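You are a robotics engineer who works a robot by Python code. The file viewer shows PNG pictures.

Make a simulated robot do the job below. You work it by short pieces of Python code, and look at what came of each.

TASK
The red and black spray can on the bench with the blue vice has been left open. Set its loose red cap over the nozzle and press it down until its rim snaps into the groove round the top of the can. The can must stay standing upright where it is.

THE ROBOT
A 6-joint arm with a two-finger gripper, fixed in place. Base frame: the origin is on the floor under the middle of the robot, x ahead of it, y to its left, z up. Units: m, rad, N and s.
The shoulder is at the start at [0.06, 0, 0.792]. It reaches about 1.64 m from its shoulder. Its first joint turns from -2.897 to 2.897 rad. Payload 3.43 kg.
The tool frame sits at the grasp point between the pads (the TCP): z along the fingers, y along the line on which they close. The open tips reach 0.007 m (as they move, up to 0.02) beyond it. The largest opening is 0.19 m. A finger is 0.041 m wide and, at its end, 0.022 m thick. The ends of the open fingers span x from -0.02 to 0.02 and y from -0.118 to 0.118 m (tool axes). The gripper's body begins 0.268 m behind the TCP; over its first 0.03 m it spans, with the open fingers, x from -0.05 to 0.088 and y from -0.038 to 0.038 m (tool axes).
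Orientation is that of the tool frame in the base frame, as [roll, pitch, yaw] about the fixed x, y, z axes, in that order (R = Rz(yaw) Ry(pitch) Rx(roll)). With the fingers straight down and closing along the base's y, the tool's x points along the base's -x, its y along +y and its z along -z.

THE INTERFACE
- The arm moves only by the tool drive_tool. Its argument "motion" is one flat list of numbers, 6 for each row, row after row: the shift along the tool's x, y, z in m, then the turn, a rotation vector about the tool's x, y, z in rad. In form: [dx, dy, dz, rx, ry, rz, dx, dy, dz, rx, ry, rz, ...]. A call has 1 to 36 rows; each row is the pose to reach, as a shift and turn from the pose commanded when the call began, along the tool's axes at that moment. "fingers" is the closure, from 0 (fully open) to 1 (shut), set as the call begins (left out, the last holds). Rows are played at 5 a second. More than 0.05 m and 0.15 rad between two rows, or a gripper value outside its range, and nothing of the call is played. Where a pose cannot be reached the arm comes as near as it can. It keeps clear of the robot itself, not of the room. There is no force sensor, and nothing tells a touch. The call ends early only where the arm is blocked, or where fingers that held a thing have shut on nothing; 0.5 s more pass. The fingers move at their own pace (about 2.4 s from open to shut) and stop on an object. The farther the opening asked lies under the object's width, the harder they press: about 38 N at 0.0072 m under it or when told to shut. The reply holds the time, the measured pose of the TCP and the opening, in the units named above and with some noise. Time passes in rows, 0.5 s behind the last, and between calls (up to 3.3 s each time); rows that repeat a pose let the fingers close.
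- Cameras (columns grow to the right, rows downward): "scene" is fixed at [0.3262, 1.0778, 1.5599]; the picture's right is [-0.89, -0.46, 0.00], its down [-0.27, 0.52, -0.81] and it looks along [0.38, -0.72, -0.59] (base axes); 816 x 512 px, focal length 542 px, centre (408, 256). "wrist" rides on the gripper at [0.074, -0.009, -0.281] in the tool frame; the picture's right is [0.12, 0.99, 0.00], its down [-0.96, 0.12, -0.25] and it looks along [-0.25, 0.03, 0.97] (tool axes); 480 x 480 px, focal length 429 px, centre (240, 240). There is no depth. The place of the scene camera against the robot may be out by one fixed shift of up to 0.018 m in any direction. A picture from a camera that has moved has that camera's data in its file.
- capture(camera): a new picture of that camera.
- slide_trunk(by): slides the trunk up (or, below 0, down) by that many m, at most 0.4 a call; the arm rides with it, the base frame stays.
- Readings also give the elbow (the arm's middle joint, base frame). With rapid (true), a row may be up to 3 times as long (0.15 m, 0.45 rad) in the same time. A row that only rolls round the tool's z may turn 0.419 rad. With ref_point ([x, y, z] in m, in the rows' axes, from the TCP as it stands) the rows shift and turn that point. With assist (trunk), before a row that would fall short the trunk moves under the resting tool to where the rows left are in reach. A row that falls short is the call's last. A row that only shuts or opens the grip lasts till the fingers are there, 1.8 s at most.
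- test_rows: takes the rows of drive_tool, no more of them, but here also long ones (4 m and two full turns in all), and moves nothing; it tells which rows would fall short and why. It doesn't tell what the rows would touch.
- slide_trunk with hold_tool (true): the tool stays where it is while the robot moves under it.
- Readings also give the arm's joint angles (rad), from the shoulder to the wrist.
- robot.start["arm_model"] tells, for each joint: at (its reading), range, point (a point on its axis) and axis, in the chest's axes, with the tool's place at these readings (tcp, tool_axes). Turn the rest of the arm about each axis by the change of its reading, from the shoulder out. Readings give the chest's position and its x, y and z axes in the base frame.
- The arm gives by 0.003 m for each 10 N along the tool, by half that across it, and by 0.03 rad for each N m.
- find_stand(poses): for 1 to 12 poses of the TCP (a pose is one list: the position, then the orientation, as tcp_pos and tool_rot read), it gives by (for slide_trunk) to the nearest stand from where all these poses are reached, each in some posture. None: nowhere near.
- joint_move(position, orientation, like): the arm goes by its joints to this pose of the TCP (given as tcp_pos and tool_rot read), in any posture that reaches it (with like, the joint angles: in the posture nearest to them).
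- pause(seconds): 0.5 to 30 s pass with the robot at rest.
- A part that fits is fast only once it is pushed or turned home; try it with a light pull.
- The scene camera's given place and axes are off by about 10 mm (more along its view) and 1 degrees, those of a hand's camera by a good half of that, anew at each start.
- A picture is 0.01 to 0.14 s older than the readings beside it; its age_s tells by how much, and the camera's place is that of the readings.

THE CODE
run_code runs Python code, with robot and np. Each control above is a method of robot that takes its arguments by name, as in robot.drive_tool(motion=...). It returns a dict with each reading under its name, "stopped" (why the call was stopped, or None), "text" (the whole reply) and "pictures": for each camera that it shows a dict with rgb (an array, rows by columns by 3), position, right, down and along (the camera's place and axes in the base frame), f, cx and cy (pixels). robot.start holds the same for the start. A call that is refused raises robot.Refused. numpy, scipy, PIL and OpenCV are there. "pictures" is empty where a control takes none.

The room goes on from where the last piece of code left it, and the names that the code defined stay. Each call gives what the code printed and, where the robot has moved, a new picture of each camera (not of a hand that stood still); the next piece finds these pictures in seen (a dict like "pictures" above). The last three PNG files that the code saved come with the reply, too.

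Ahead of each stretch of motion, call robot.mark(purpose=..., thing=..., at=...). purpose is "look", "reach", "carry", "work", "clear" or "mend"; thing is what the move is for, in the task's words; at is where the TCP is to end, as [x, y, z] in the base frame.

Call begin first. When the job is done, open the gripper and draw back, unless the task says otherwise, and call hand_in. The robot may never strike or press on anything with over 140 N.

Request:
begin()

```text
The code runs in /workdir/runs/start0.
clock: 0.0
tcp_pos: [0.6755, 0.0455, 1.2789]
tool_rot: [3.141, 0.0, 3.14]
gripper_width: 0.1899
joint angles: [-0.073, 0.14, 0.0, 1.108, 0.0, 1.892, 0.073]
elbow: [0.2055, 0.0136, 1.4865]
trunk travel left (down, up): [-0.167, 0.073]
chest position: [-0.0009, 0.0009, 0.7919]
chest axes: [[1.0, 0.0004, -0.0001], [-0.0004, 1.0, -0.0001], [0.0001, 0.0001, 1.0]]
at 0 s; pictures: scene, wrist
```

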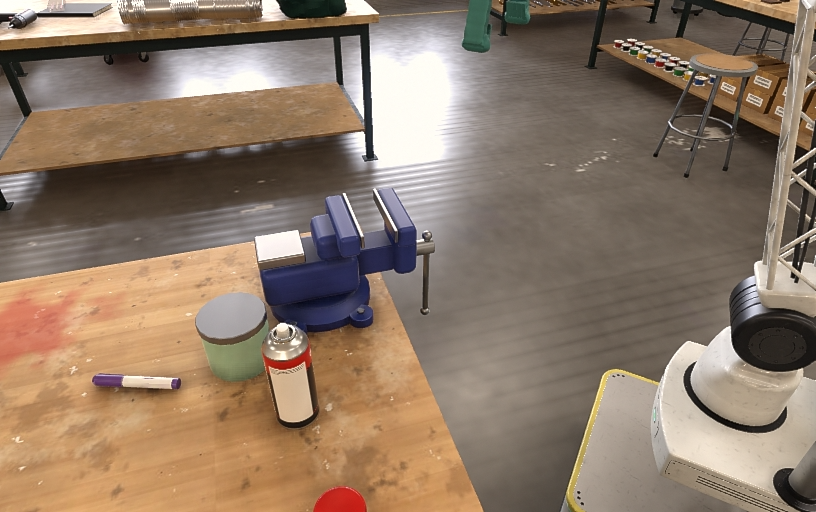

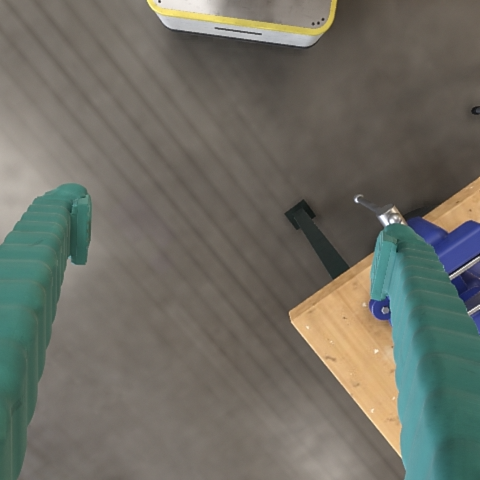

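```python
import numpy as np, json
from PIL import Image
s=robot.start
for k,v in s.items():
    if k!='pictures': print(k,':',v)
for k,p in s['pictures'].items():
    print(k,{a:b for a,b in p.items() if a!='rgb'})
sc=s['pictures']['scene']
im=Image.fromarray(np.array(sc['rgb']).astype(np.uint8))
im.crop((180,280,420,512)).resize((960,928),Image.LANCZOS).save('a.png')
im.resize((1632,1024),Image.LANCZOS).save('b.png')
print([m for m in dir(robot) if not m.startswith('_')])
```

```text
stopped : None
text : clock: 0.0
tcp_pos: [0.6755, 0.0455, 1.2789]
tool_rot: [3.141, 0.0, 3.14]
gripper_width: 0.1899
joint angles: [-0.073, 0.14, 0.0, 1.108, 0.0, 1.892, 0.073]
elbow: [0.2055, 0.0136, 1.4865]
trunk travel left (down, up): [-0.167, 0.073]
chest position: [-0.0009, 0.0009, 0.7919]
chest axes: [[1.0, 0.0004, -0.0001], [-0.0004, 1.0, -0.0001], [0.0001, 0.0001, 1.0]]
clock : 0.0
tcp_pos : [0.6755, 0.0455, 1.2789]
tool_rot : [3.141, 0.0, 3.14]
gripper_width : 0.1899
joint angles : [-0.073, 0.14, 0.0, 1.108, 0.0, 1.892, 0.073]
elbow : [0.2055, 0.0136, 1.4865]
trunk travel left (down, up) : [-0.167, 0.073]
chest position : [-0.0009, 0.0009, 0.7919]
chest axes : [[1.0, 0.0004, -0.0001], [-0.0004, 1.0, -0.0001], [0.0001, 0.0001, 1.0]]
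arm_model : {'at': [-0.074, 0.1398, 0.0, 1.10916, 0.0, 1.89264, 0.07365], 'range': [[-2.86234, 2.86234], [-1.46608, 2.05949], [0.0, 0.0], [0.03491, 2.56563], [-2.86234, 2.86234], [-2.00713, 2.00713], [-3.00197, 3.00197]], 'point': [[0.06, 0.0, -0.2143], [0.06, -0.0001, 0.0001], [0.0895, 0.0021, 0.2103], [0.2053, 0.0107, 0.6942], [0.3454, 0.0211, 0.7912], [0.675, 0.0455, 0.9014], [0.675, 0.0455, 0.8314]], 'axis': [[0.0001, 0.0001, -1.0], [-0.074, 0.9973, 0.0001], [0.0, 0.0, 0.0], [-0.074, 0.9973, 0.0001], [0.946, 0.0702, 0.3164], [-0.074, 0.9973, 0.0], [0.0001, 0.0, -1.0]], 'slides': [False, False, False, False, False, False, False], 'tcp': [0.675, 0.0455, 0.4864], 'tool_axes': [[-1.0, -0.0004, -0.0001], [-0.0004, 1.0, 0.0], [0.0001, 0.0, -1.0]]}
scene {'position': array([0.3262, 1.0778, 1.5599]), 'right': array([-0.8856, -0.4644,  0.    ]), 'down': array([-0.2726,  0.5199, -0.8096]), 'along': array([ 0.376, -0.717, -0.587]), 'f': 542.3, 'cx': 408.0, 'cy': 256.0, 'age_s': 0.082}
wrist {'position': array([0.6017, 0.0375, 1.5603]), 'right': array([-1.193e-01,  9.929e-01,  2.000e-04]), 'down': array([0.9625, 0.1156, 0.2453]), 'along': array([ 0.2436,  0.0295, -0.9694]), 'f': 429.1, 'cx': 240.0, 'cy': 240.0, 'age_s': 0.087}
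['Refused', 'start']
at 0 s; pictures: a.png, b.png
```

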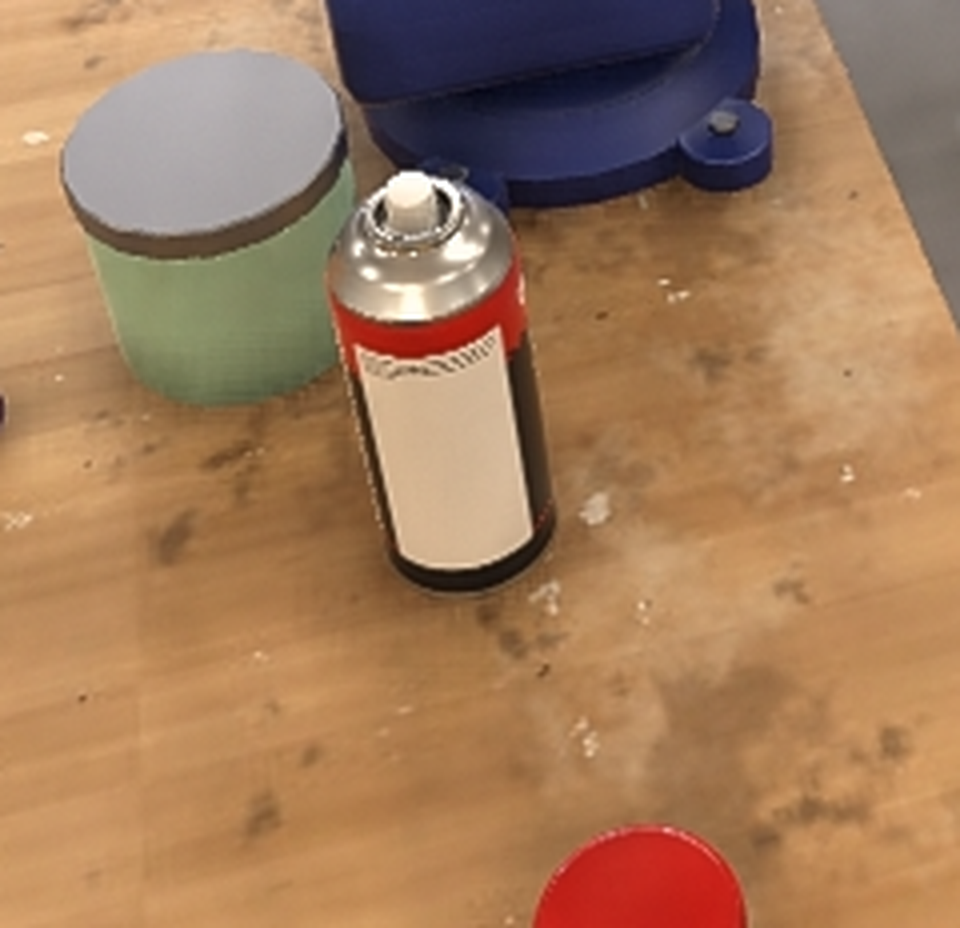

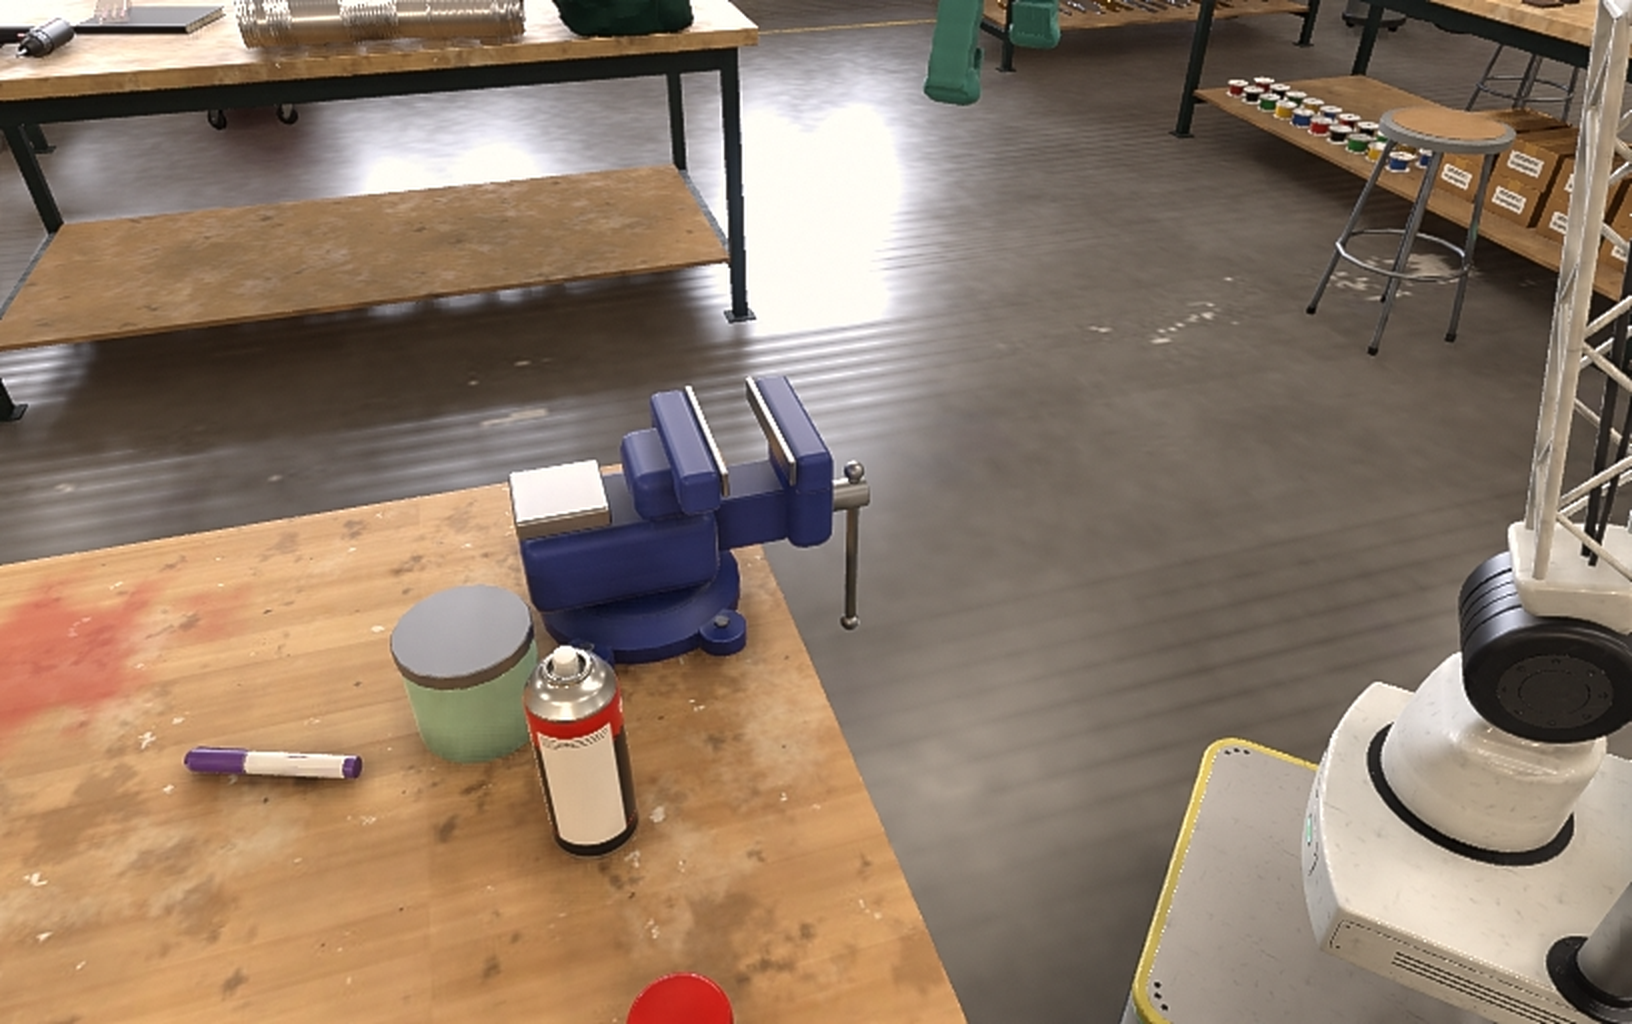

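```python
from scipy.spatial.transform import Rotation as Rot
def ray(p,u,v):
    d=np.array(p['along'])+np.array(p['right'])*(u-p['cx'])/p['f']+np.array(p['down'])*(v-p['cy'])/p['f']
    return np.array(p['position']),d/np.linalg.norm(d)
def onz(p,u,v,z):
    o,d=ray(p,u,v); return o+d*(z-o[2])/d[2]
def proj(p,X):
    X=np.atleast_2d(X)-np.array(p['position'])
    z=X@np.array(p['along'])
    return np.stack([p['cx']+p['f']*(X@np.array(p['right']))/z,p['cy']+p['f']*(X@np.array(p['down']))/z],-1)
def tri(rs):
    A=np.zeros((3,3));b=np.zeros(3)
    for o,d in rs:
        M=np.eye(3)-np.outer(d,d);A+=M;b+=M@o
    X=np.linalg.solve(A,b)
    return X,[np.linalg.norm(np.cross(X-o,d)) for o,d in rs]
w0=s['pictures']['wrist']
print('ball',tri([ray(sc,425,311.5),ray(w0,358,199)]))
# corner
l1=np.cross([0,282.5,1],[252,242,1]); l2=np.cross([483,512,1],[381,274,1]); c=np.cross(l1,l2); c=c/c[2]; print(c)
print('corner',tri([ray(sc,c[0],c[1]),ray(w0,291,321)]))
for z in [0.75,0.8,0.85,0.9]:
    print(z,'can base',onz(sc,297,411,z),'edge',onz(sc,483,512,z),onz(sc,381,274,z),'w edge',onz(w0,291,321,z),onz(w0,480,185,z))
Image.fromarray(np.array(w0['rgb']).astype(np.uint8)).crop((240,160,480,400)).resize((960,960),Image.LANCZOS).save('a.png')
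```

```text
ball (array([0.70145513, 0.27249839, 0.76499793]), [np.float64(0.004707841541570688), np.float64(0.004707841541570715)])
[359.85680191 224.66587112   1.        ]
corner (array([0.92256026, 0.16864718, 0.86181013]), [np.float64(0.009223203700195802), np.float64(0.009223203700195708)])
0.75 can base [0.80057511 0.60936878 0.75      ] edge [0.43052052 0.63005674 0.75      ] [0.86850276 0.18511235 0.75      ] w edge [0.962584   0.18614387 0.75      ] [0.64502399 0.49905213 0.75      ]
0.8 can base [0.77128908 0.63828786 0.8       ] edge [0.42408019 0.65769862 0.8       ] [0.83502315 0.24022333 0.8       ] w edge [0.94031546 0.17697172 0.8       ] [0.64235066 0.47057181 0.8       ]
0.85 can base [0.74200305 0.66720694 0.85      ] edge [0.41763985 0.68534051 0.85      ] [0.80154353 0.29533431 0.85      ] w edge [0.91804692 0.16779957 0.85      ] [0.63967733 0.44209148 0.85      ]
0.9 can base [0.71271702 0.69612602 0.9       ] edge [0.41119952 0.7129824  0.9       ] [0.76806392 0.35044529 0.9       ] w edge [0.89577838 0.15862742 0.9       ] [0.637004   0.41361116 0.9       ]
at 0 s; pictures: a.png
```

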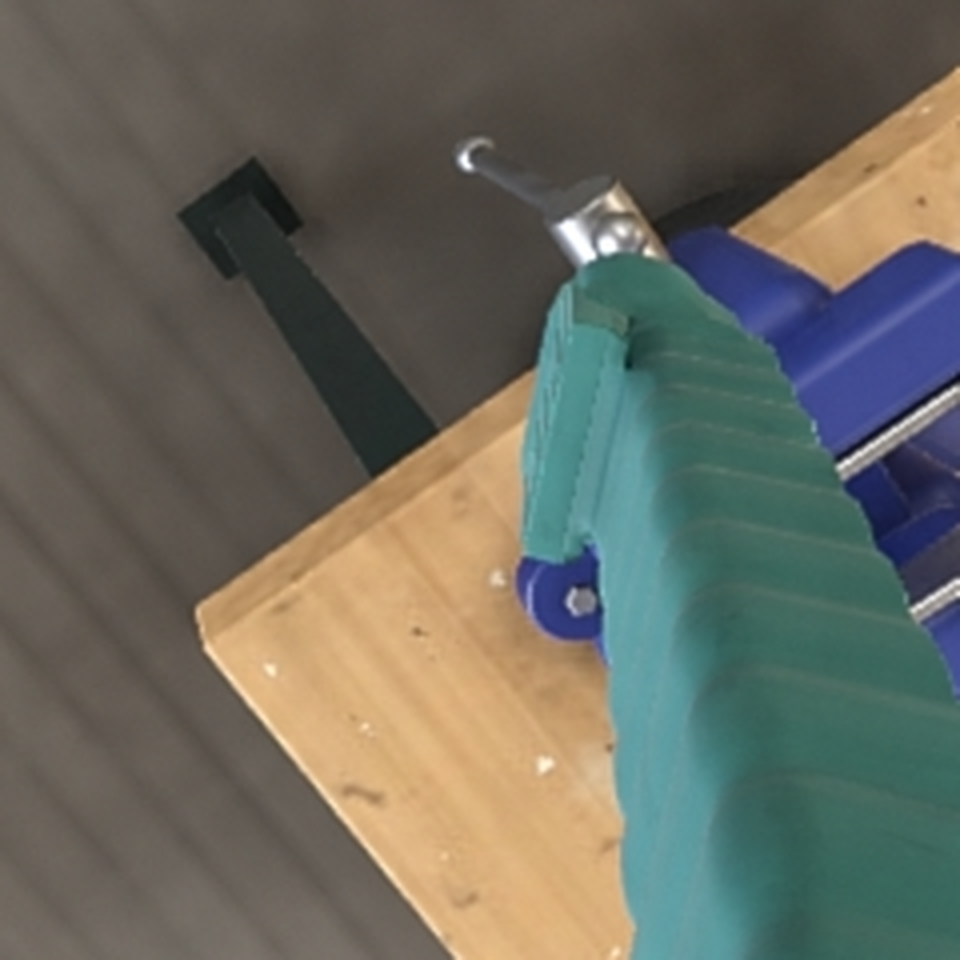

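```python
import cv2
r=robot.capture(camera='wrist'); print(r['text']); print(list(r.keys()))
def snap(cam,n=6):
    ps=[];rs=[]
    for i in range(n):
        r=robot.capture(camera=cam); ps.append(r['pictures'][cam]); rs.append(r)
    p=dict(ps[-1]); p['rgb']=np.mean([np.array(q['rgb'],float) for q in ps],0)
    for k in ['position','right','down','along']: p[k]=np.mean([q[k] for q in ps],0)
    if 'tcp_pos' in rs[0]:
        p['tcp']=np.mean([r['tcp_pos'] for r in rs],0); p['tcp_sd']=np.std([r['tcp_pos'] for r in rs],0)
        p['R']=Rot.from_euler('xyz',[r['tool_rot'] for r in rs]).mean().as_matrix()
        p['w']=np.mean([r['gripper_width'] for r in rs])
    p['pos_sd']=np.std([q['position'] for q in ps],0)
    return p
W=[snap('wrist',8)]; S=[snap('scene',8)]
print({k:v for k,v in W[0].items() if k!='rgb'})
def save(p,name,box=None,k=4,pts=None):
    a=np.clip(np.array(p['rgb']),0,255).astype(np.uint8)
    if box is None: box=(0,0,a.shape[1],a.shape[0])
    im=np.array(Image.fromarray(a).crop(box).resize((int((box[2]-box[0])*k),int((box[3]-box[1])*k)),Image.BICUBIC))
    if pts is not None:
        for P,c in pts:
            for u,v in np.atleast_2d(P):
                cv2.circle(im,(int(round((u-box[0])*k)),int(round((v-box[1])*k))),1,c,-1)
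    Image.fromarray(im).save(name)
save(S[0],'a.png',(240,310,340,440),8)
save(S[0],'b.png',(300,472,380,512),10)
print(robot.find_stand(poses=[[0.571,0.795,0.88,np.pi,0,np.pi],[0.742,0.667,1.1,np.pi,0,np.pi],[0.742,0.667,0.98,np.pi,0,np.pi]])['text'])
```

```text
taken
['stopped', 'text', 'taken', 'pictures']
{'position': array([0.6017, 0.0375, 1.5603]), 'right': array([-1.193e-01,  9.929e-01,  2.000e-04]), 'down': array([0.9625, 0.1156, 0.2453]), 'along': array([ 0.2436,  0.0295, -0.9694]), 'f': 429.1, 'cx': 240.0, 'cy': 240.0, 'age_s': 0.087, 'pos_sd': array([0., 0., 0.])}
by: None
at 0 s; pictures: scene, wrist, a.png, b.png
```

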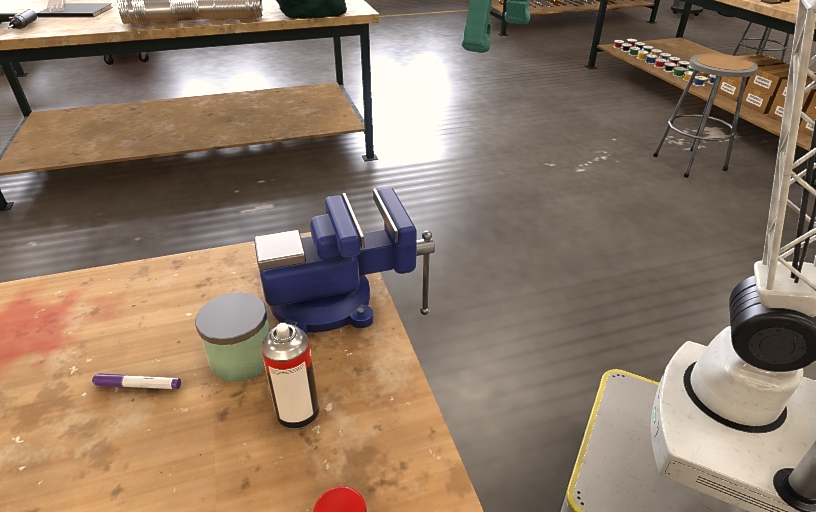

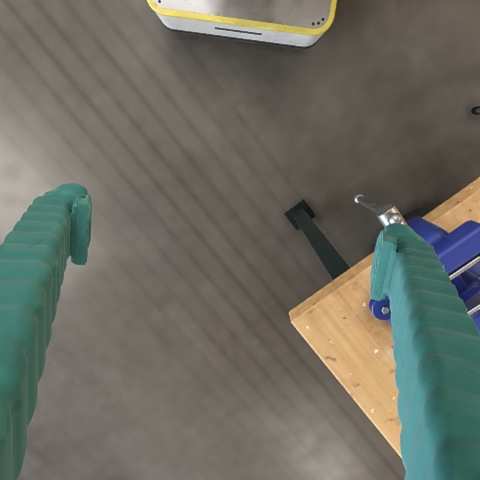

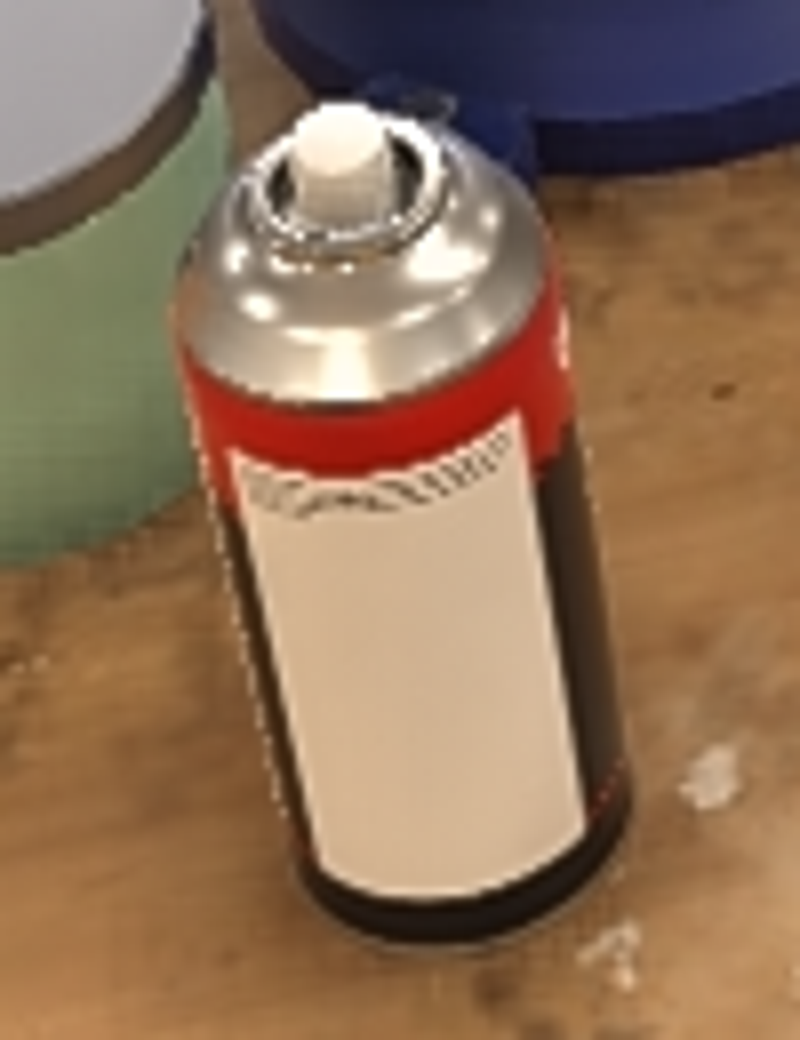

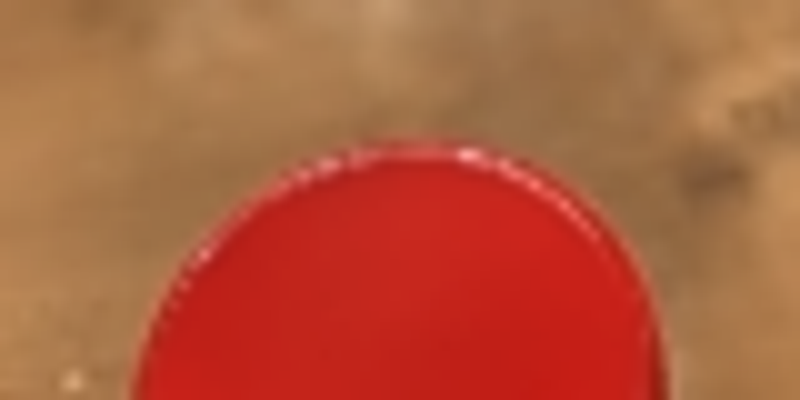

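```python
for P in [[0.571,0.795,0.88],[0.571,0.795,1.05],[0.742,0.667,1.1],[0.742,0.667,1.07],[0.742,0.667,1.04],[0.742,0.667,1.0],[0.742,0.667,0.97],[0.60,0.62,1.17]]:
    print(P,robot.find_stand(poses=[P+[np.pi,0,np.pi]])['text'])
am=s['arm_model']
def fk(q,chest=np.array([0,0,0.792])):
    T=np.eye(4)
    for i in range(7):
        ax=np.array(am['axis'][i]);
        if np.linalg.norm(ax)<0.5: continue
        ax=ax/np.linalg.norm(ax); pt=np.array(am['point'][i])
        R=Rot.from_rotvec(ax*(q[i]-am['at'][i])).as_matrix()
        M=np.eye(4);M[:3,:3]=R;M[:3,3]=pt-R@pt
        T=T@M
    return T[:3,:3]@np.array(am['tcp'])+T[:3,3]+chest, T[:3,:3]@np.array(am['tool_axes']).T
from scipy.optimize import least_squares
R0=np.diag([-1.,1,-1])
def ik(P,R=R0,dz=0,q0=None):
    idx=[0,1,3,4,5,6]
    def f(x):
        q=np.zeros(7);q[idx]=x
        p,Rr=fk(q,np.array([0,0,0.792+dz]))
        return np.r_[p-P,0.5*Rot.from_matrix(Rr@R.T).as_rotvec()]
    rg=np.array(am['range'])[idx]
    r=least_squares(f,np.array(am['at'])[idx],bounds=(rg[:,0],rg[:,1]))
    return r.x.round(3),round(np.linalg.norm(r.fun),4)
for dz in [0,0.07]:
  for P in [[0.571,0.795,0.88],[0.742,0.667,1.15],[0.742,0.667,1.1],[0.742,0.667,1.05],[0.742,0.667,1.0],[0.60,0.62,1.17]]:
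    print(dz,P,ik(np.array(P),dz=dz))
for z in [0.98,1.0,1.02]: print(onz(sc,282.5,327,z))
```

```text
[0.571, 0.795, 0.88] by: 0.0
[0.571, 0.795, 1.05] by: 0.0
[0.742, 0.667, 1.1] by: None
[0.742, 0.667, 1.07] by: None
[0.742, 0.667, 1.04] by: 0.0
[0.742, 0.667, 1.0] by: 0.0
[0.742, 0.667, 0.97] by: 0.0
[0.6, 0.62, 1.17] by: 0.0
0 [0.571, 0.795, 0.88] (array([-0.999,  0.591,  1.186,  0.   ,  1.365,  1.   ]), np.float64(0.0))
0 [0.742, 0.667, 1.15] (array([-0.774,  0.719,  0.402,  0.   ,  2.007,  0.774]), np.float64(0.0108))
0 [0.742, 0.667, 1.1] (array([-0.774,  0.677,  0.585,  0.   ,  1.88 ,  0.774]), np.float64(0.0))
0 [0.742, 0.667, 1.05] (array([-0.774,  0.631,  0.777,  0.   ,  1.733,  0.774]), np.float64(0.0))
0 [0.742, 0.667, 1.0] (array([-0.774,  0.61 ,  0.917,  0.   ,  1.615,  0.774]), np.float64(0.0))
0 [0.6, 0.62, 1.17] (array([-0.854,  0.426,  0.904,  0.   ,  1.812,  0.854]), np.float64(0.0))
0.07 [0.571, 0.795, 0.88] (array([-0.999,  0.611,  1.288,  0.   ,  1.244,  1.   ]), np.float64(0.0))
0.07 [0.742, 0.667, 1.15] (array([-0.774,  0.654,  0.671,  0.   ,  1.816,  0.774]), np.float64(0.0))
0.07 [0.742, 0.667, 1.1] (array([-0.774,  0.621,  0.837,  0.   ,  1.684,  0.774]), np.float64(0.0))
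0.07 [0.742, 0.667, 1.05] (array([-0.774,  0.605,  0.965,  0.   ,  1.572,  0.774]), np.float64(0.0))
0.07 [0.742, 0.667, 1.0] (array([-0.774,  0.601,  1.07 ,  0.   ,  1.471,  0.774]), np.float64(0.0))
0.07 [0.6, 0.62, 1.17] (array([-0.854,  0.393,  1.099,  0.   ,  1.649,  0.854]), np.float64(0.0))
[0.78247204 0.62470512 0.98      ]
[0.76673581 0.64033178 1.        ]
[0.75099958 0.65595843 1.02      ]
at 0 s; pictures: scene, wrist
```

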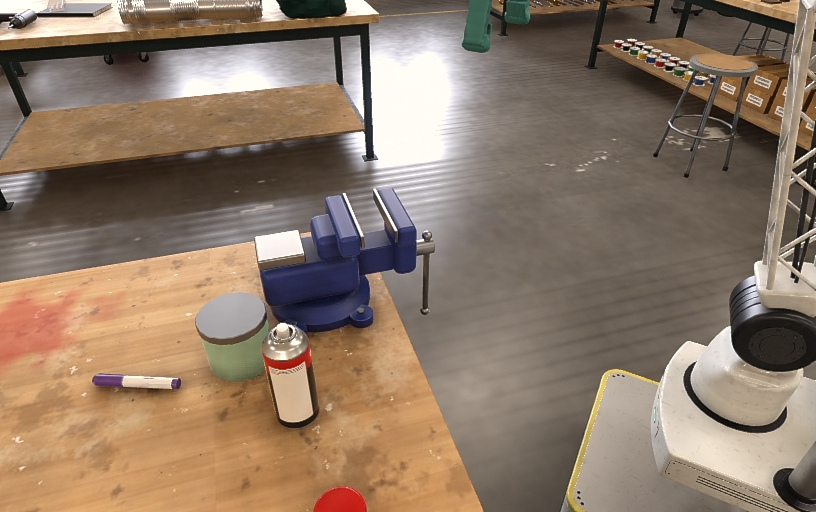

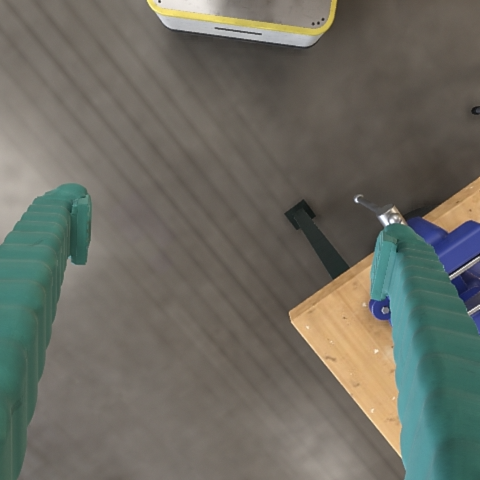

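```python
cmdP=np.array([0.675,0.0455,1.2785]); cmdR=R0.copy()
def rows_of(poses,P0=None,Rc=None):
    P0=cmdP if P0 is None else P0; Rc=cmdR if Rc is None else Rc
    out=[]
    for P,R in poses:
        out+=list(Rc.T@(np.array(P)-P0))+list(Rot.from_matrix(Rc.T@R).as_rotvec())
    return [float(x) for x in out]
ps=[([0.6,0.62,1.17],R0),([0.571,0.795,1.0],R0),([0.571,0.795,0.88],R0),([0.6,0.77,1.07],R0),([0.742,0.667,1.05],R0),([0.742,0.667,1.06],R0),([0.742,0.667,1.07],R0),([0.742,0.667,1.08],R0),([0.742,0.667,1.1],R0),([0.742,0.667,1.12],R0)]
print(robot.test_rows(motion=rows_of(ps))['text'])
for z in [1.045,1.05,1.06,1.07,1.08,1.09]:
    print(z,[robot.find_stand(poses=[[0.742,0.667,z,np.pi,0,np.pi+y]])['text'] for y in [-0.7,0,0.77,1.5]])
```

```text
every row is in reach
1.045 ['by: None', 'by: None', 'by: None', 'by: None']
1.05 ['by: None', 'by: None', 'by: None', 'by: None']
1.06 ['by: None', 'by: None', 'by: None', 'by: None']
1.07 ['by: None', 'by: None', 'by: None', 'by: None']
1.08 ['by: None', 'by: None', 'by: None', 'by: None']
1.09 ['by: None', 'by: None', 'by: None', 'by: None']
at 0 s; pictures: scene, wrist
```

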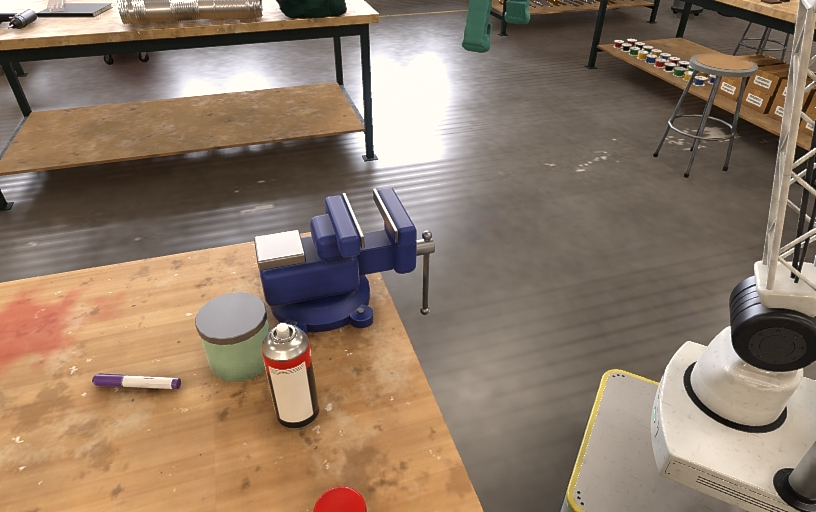

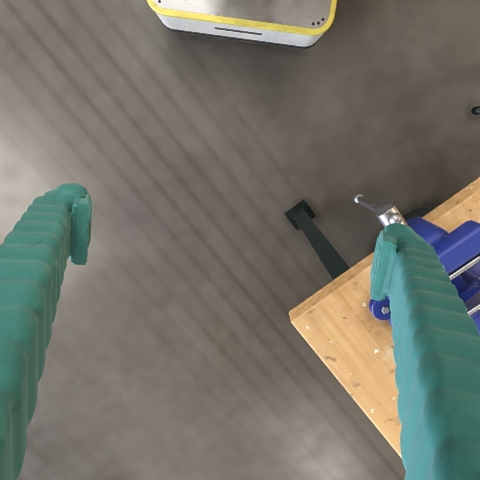

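```python
from scipy.interpolate import CubicSpline
LOG=[]
def path(pts,n,smooth=True):
    pts=np.array([cmdP]+[np.array(p,float) for p in pts])
    d=np.r_[0,np.cumsum(np.linalg.norm(np.diff(pts,axis=0),axis=1))]
    t=np.arange(1,n+1)/n; u=(0.5-0.5*np.cos(np.pi*t))*d[-1]
    if smooth and len(pts)>2: return list(CubicSpline(d,pts,bc_type='natural')(u))
    return list(np.stack([np.interp(u,d,pts[:,i]) for i in range(3)],1))
def bez(ctrl,n):
    from math import comb
    C=np.array([cmdP]+[np.array(p,float) for p in ctrl]); m=len(C)-1
    tt=np.linspace(0,1,400); B=sum(comb(m,i)*((tt**i*(1-tt)**(m-i))[:,None])*C[i] for i in range(m+1))
    d=np.r_[0,np.cumsum(np.linalg.norm(np.diff(B,axis=0),axis=1))]
    t=np.arange(1,n+1)/n; u=(0.5-0.5*np.cos(np.pi*t))*d[-1]
    return list(np.stack([np.interp(u,d,B[:,i]) for i in range(3)],1))
def go(Ps,Rs=None,fingers=None):
    global cmdP,cmdR
    if Rs is None: Rs=[cmdR]*len(Ps)
    kw={} if fingers is None else {'fingers':float(fingers)}
    r=robot.drive_tool(motion=rows_of(list(zip(Ps,Rs))),**kw)
    cmdP=np.array(Ps[-1],float); cmdR=Rs[-1]
    LOG.append((cmdP.copy(),r))
    print(r['text']); print('stopped:',r['stopped'],' meas-cmd mm',((np.array(r['tcp_pos'])-cmdP)*1000).round(1))
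    w=snap('wrist',6); w['tcp']=np.array(r['tcp_pos']); w['R']=Rot.from_euler('xyz',r['tool_rot']).as_matrix(); w['cmd']=cmdP.copy()
    W.append(w); S.append(snap('scene',6))
    return r
robot.mark(purpose='reach',thing='red cap',at=[0.60,0.62,1.15])
r=go(path([[0.60,0.62,1.15]],20))
save(W[-1],'a.png',None,2)
```

```text
clock: 4.3
tcp_pos: [0.6004, 0.6219, 1.1488]
tool_rot: [-3.139, 0.002, -3.142]
gripper_width: 0.1899
joint angles: [-0.857, 0.415, 0.0, 0.965, -0.003, 1.763, 0.855]
elbow: [0.2761, 0.2522, 1.4227]
joints allow a turn about the tool's z of: [2.094, -3.84]
trunk travel left (down, up): [-0.167, 0.073]
chest position: [-0.0009, 0.0011, 0.7919]
chest axes: [[1.0, 0.0, -0.0001], [0.0, 1.0, -0.0003], [0.0001, 0.0003, 1.0]]
stopped: None  meas-cmd mm [ 0.4  1.9 -1.2]
at 4 s; pictures: scene, wrist, a.png
```

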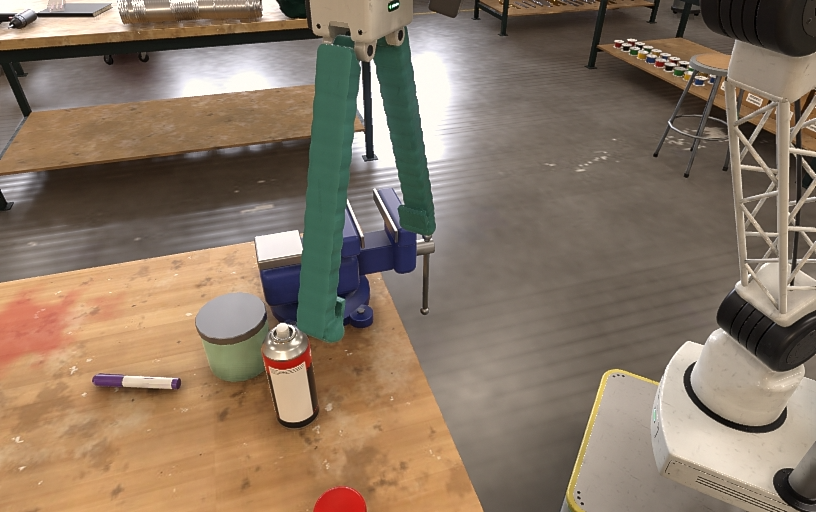

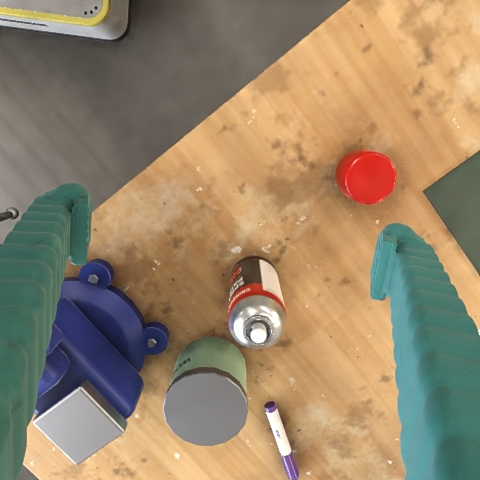

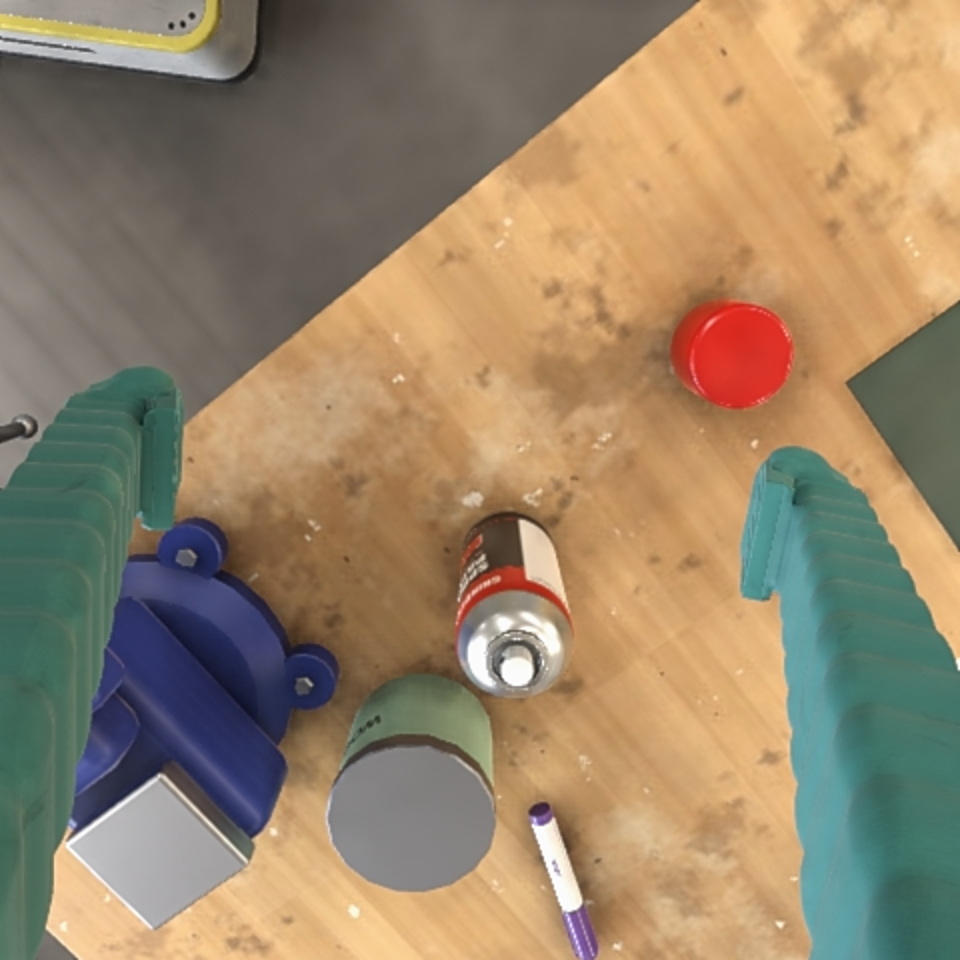

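```python
w1=W[-1]; print({k:v for k,v in w1.items() if k!='rgb'})
print('nozzle',tri([ray(sc,282.5,327.3),ray(w1,258.5,335.5)]))
print('cap top',tri([ray(sc,339.5,511),ray(w1,371,177.5)]))
print('speck',tri([ray(sc,329,407),ray(w1,236,249.5)]))
print('bolt',tri([ray(sc,361,310.5),ray(w1,93,278.5)]))
print('speck2',tri([ray(sc,307.2,510),ray(w1,377.3,221.7)]))
print('speck3',tri([ray(sc,391.7,398),ray(w1,199,189.5)]))
print('speck4',tri([ray(sc,189,314.5),ray(w1,177,455.7)]))
save(w1,'a.png',(210,250,310,360),9)
save(w1,'b.png',(326,140,406,220),10)
save(S[-1],'c.png',(280,160,460,360),5)
```

```text
{'position': array([0.5261, 0.6128, 1.4296]), 'right': array([-0.1186,  0.9929, -0.0043]), 'down': array([0.962 , 0.1159, 0.2475]), 'along': array([ 0.2462,  0.0252, -0.9689]), 'f': 429.1, 'cx': 240.0, 'cy': 240.0, 'age_s': 0.108, 'pos_sd': array([0., 0., 0.]), 'tcp': array([0.6004, 0.6219, 1.1488]), 'R': array([[-9.99997917e-01,  4.12530327e-04,  1.99893567e-03],
       [ 4.07345584e-04,  9.99996554e-01, -2.59346516e-03],
       [-1.99999867e-03, -2.59264550e-03, -9.99994639e-01]]), 'cmd': array([0.6 , 0.62, 1.15])}
nozzle (array([0.7393346 , 0.65765227, 1.02067451]), [np.float64(0.008929895688939257), np.float64(0.008929895688938953)])
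cap top (array([0.57100337, 0.78555042, 0.88174113]), [np.float64(0.007434902693479099), np.float64(0.007434902693479013)])
speck (array([0.69945826, 0.62715001, 0.83686765]), [np.float64(0.00832783476506704), np.float64(0.00832783476506664)])
bolt (array([0.75358294, 0.43627066, 0.87448259]), [np.float64(0.008357312461534995), np.float64(0.008357312461535028)])
speck2 (array([0.61981141, 0.80353525, 0.87500609]), [np.float64(0.0008807432527541755), np.float64(0.0008807432527539212)])
speck3 (array([0.61733693, 0.56633815, 0.84212319]), [np.float64(0.00673635155544231), np.float64(0.006736351555442137)])
speck4 (array([1.06955015, 0.57031647, 0.83270029]), [np.float64(0.011377751522688101), np.float64(0.01137775152268833)])
at 4 s; pictures: a.png, b.png, c.png
```

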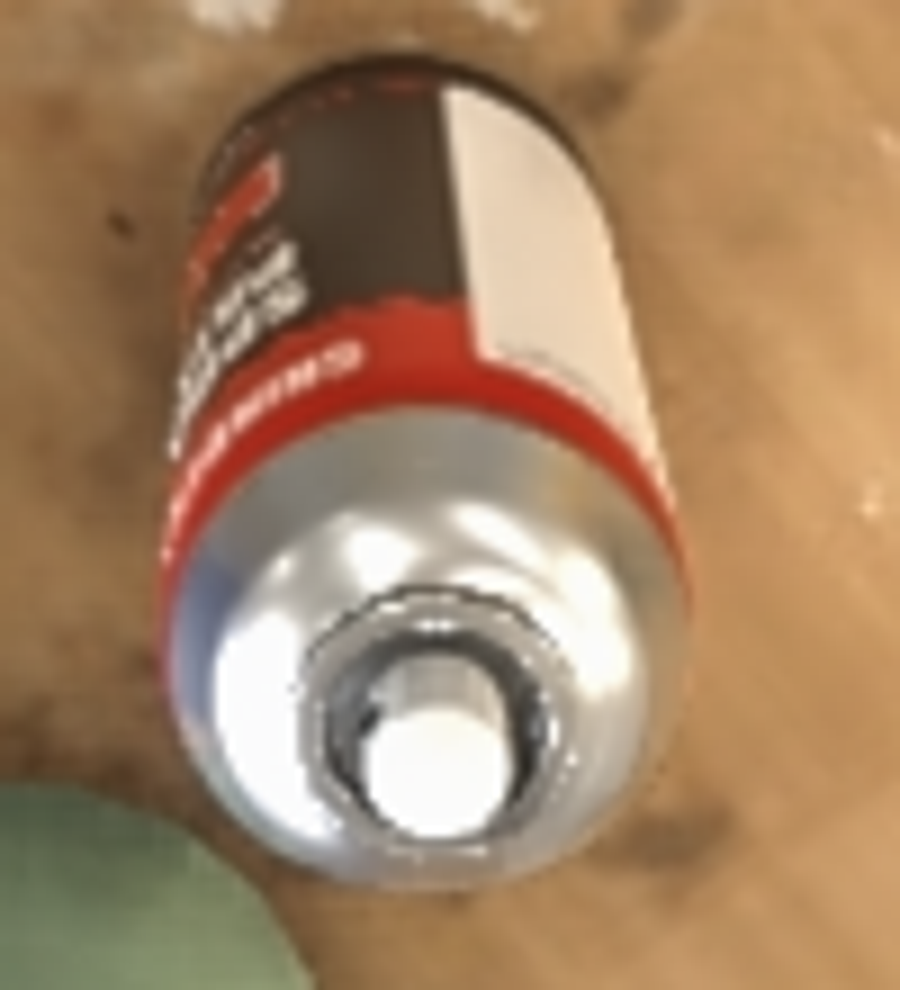

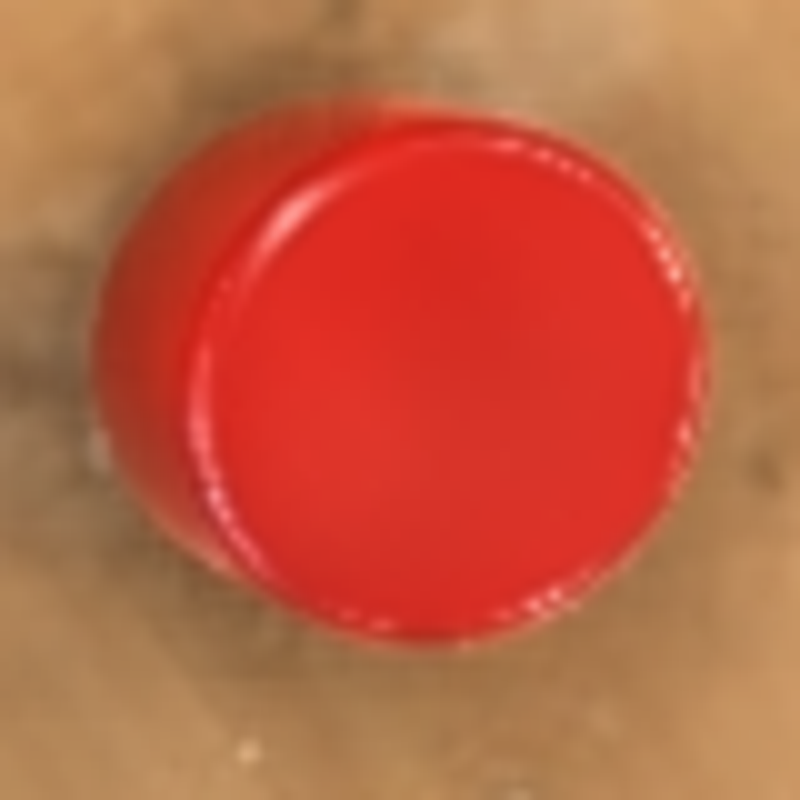

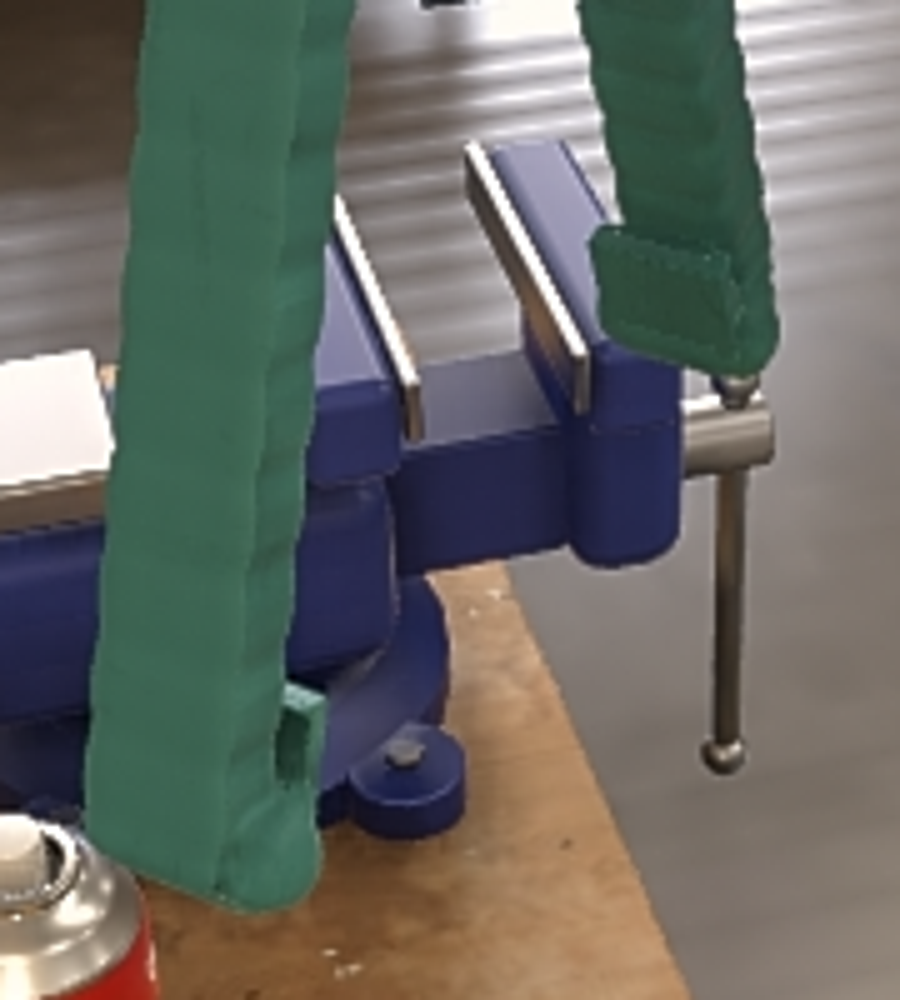

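```python
c=onz(w1,371,177.5,0.885); print(c)
tgt=[c[0]+0.001,c[1]+0.001,0.945]
robot.mark(purpose='reach',thing='red cap',at=[float(x) for x in tgt])
r=go(bez([[tgt[0],tgt[1],1.07],tgt],12),fingers=0.38)
save(W[-1],'a.png',None,2)
```

```text
[0.56391643 0.78135544 0.885     ]
clock: 7.3
tcp_pos: [0.5637, 0.7835, 0.9446]
tool_rot: [3.141, 0.001, 3.142]
gripper_width: 0.1176
joint angles: [-0.998, 0.56, 0.0, 1.117, 0.002, 1.463, 0.997]
elbow: [0.2869, 0.3496, 1.3695]
joints allow a turn about the tool's z of: [1.92, -4.014]
trunk travel left (down, up): [-0.167, 0.073]
chest position: [-0.0009, 0.0011, 0.7919]
chest axes: [[1.0, 0.0, -0.0001], [0.0, 1.0, -0.0004], [0.0001, 0.0004, 1.0]]
stopped: None  meas-cmd mm [-1.2  1.1 -0.4]
at 7 s; pictures: scene, wrist, a.png
```

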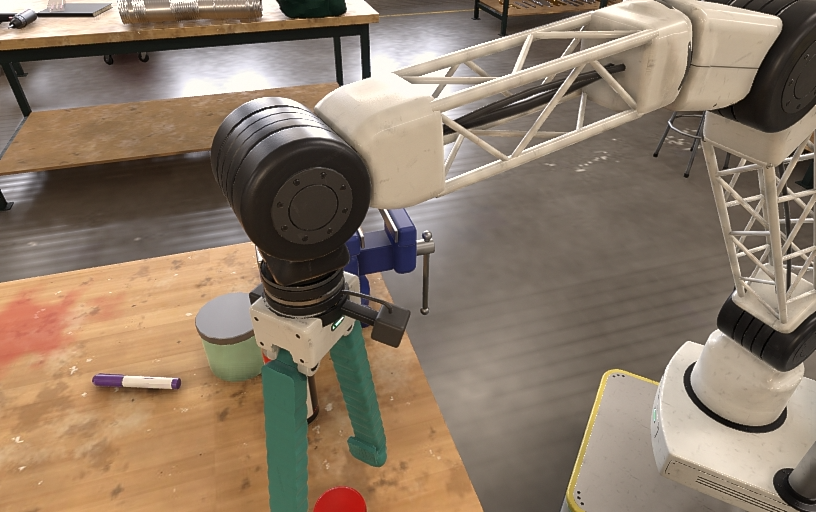

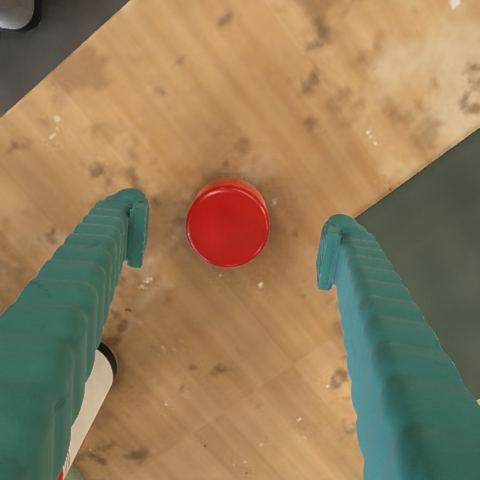

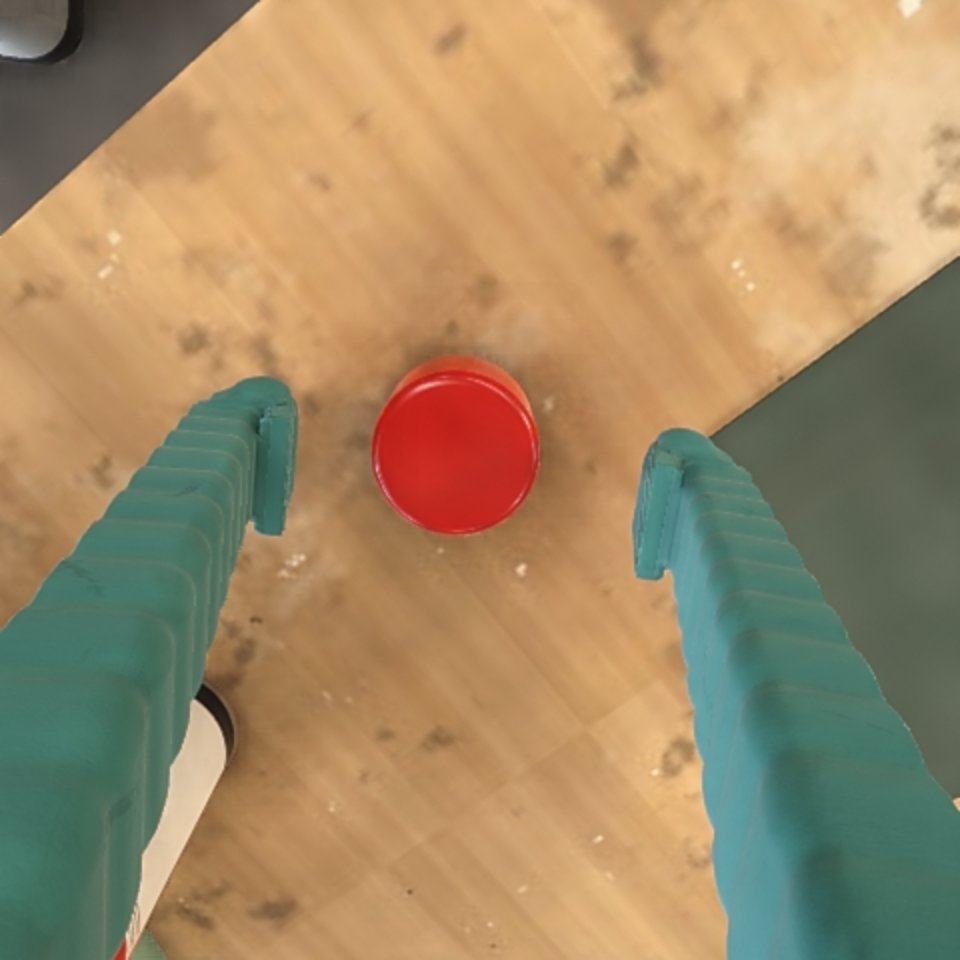

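```python
from scipy import ndimage as ndi
w2=W[-1]
print('cap top',tri([ray(w2,228,227),ray(w1,371,177.8)]))
print('speck',tri([ray(w2,260.5,284.7),ray(w1,377.3,221.7)]))
# nominal mount
def camR(p): 
    M=np.stack([p['right'],p['down'],p['along']],1); U,_,Vt=np.linalg.svd(M); return U@Vt
for w in W[1:]:
    print(w['R'].T@(w['position']-w['tcp']), (w['R'].T@camR(w)).T.round(4).tolist())
X0,Y0,RES,NX,NY=0.3,0.1,0.001,850,1000
def ortho(p,z,prj=None):
    gx,gy=np.meshgrid(X0+RES*np.arange(NX),Y0+RES*np.arange(NY),indexing='ij')
    X=np.stack([gx.ravel(),gy.ravel(),np.full(gx.size,z)],1)
    uv=(proj(p,X) if prj is None else prj(X)).reshape(NX,NY,2).astype(np.float32)-0.5
    return cv2.remap(np.array(p['rgb'],np.float32),uv[...,0],uv[...,1],cv2.INTER_CUBIC,borderValue=0)
o=[ortho(p,0.835) for p in [S[0],w1,w2]]
Image.fromarray(np.clip(np.concatenate([a[:650,300:] for a in o],1),0,255).astype(np.uint8)).save('a.png')
save(w2,'b.png',(100,165,370,305),6)
```

```text
cap top (array([0.56286848, 0.77472294, 0.90686327]), [np.float64(0.00012861432472851243), np.float64(0.00012861432472817928)])
speck (array([0.62380437, 0.810055  , 0.85755121]), [np.float64(0.0002161702633113143), np.float64(0.00021617026331139012)])
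[ 0.07373454 -0.00985863 -0.28092342] [[0.119, 0.9929, 0.0015], [-0.9624, 0.1157, -0.2458], [-0.2443, 0.0278, 0.9693]]
[ 0.0722225  -0.00850389 -0.28107745] [[0.1191, 0.9929, -0.0012], [-0.9622, 0.1151, -0.2467], [-0.2448, 0.0305, 0.9691]]
at 7 s; pictures: b.png
```

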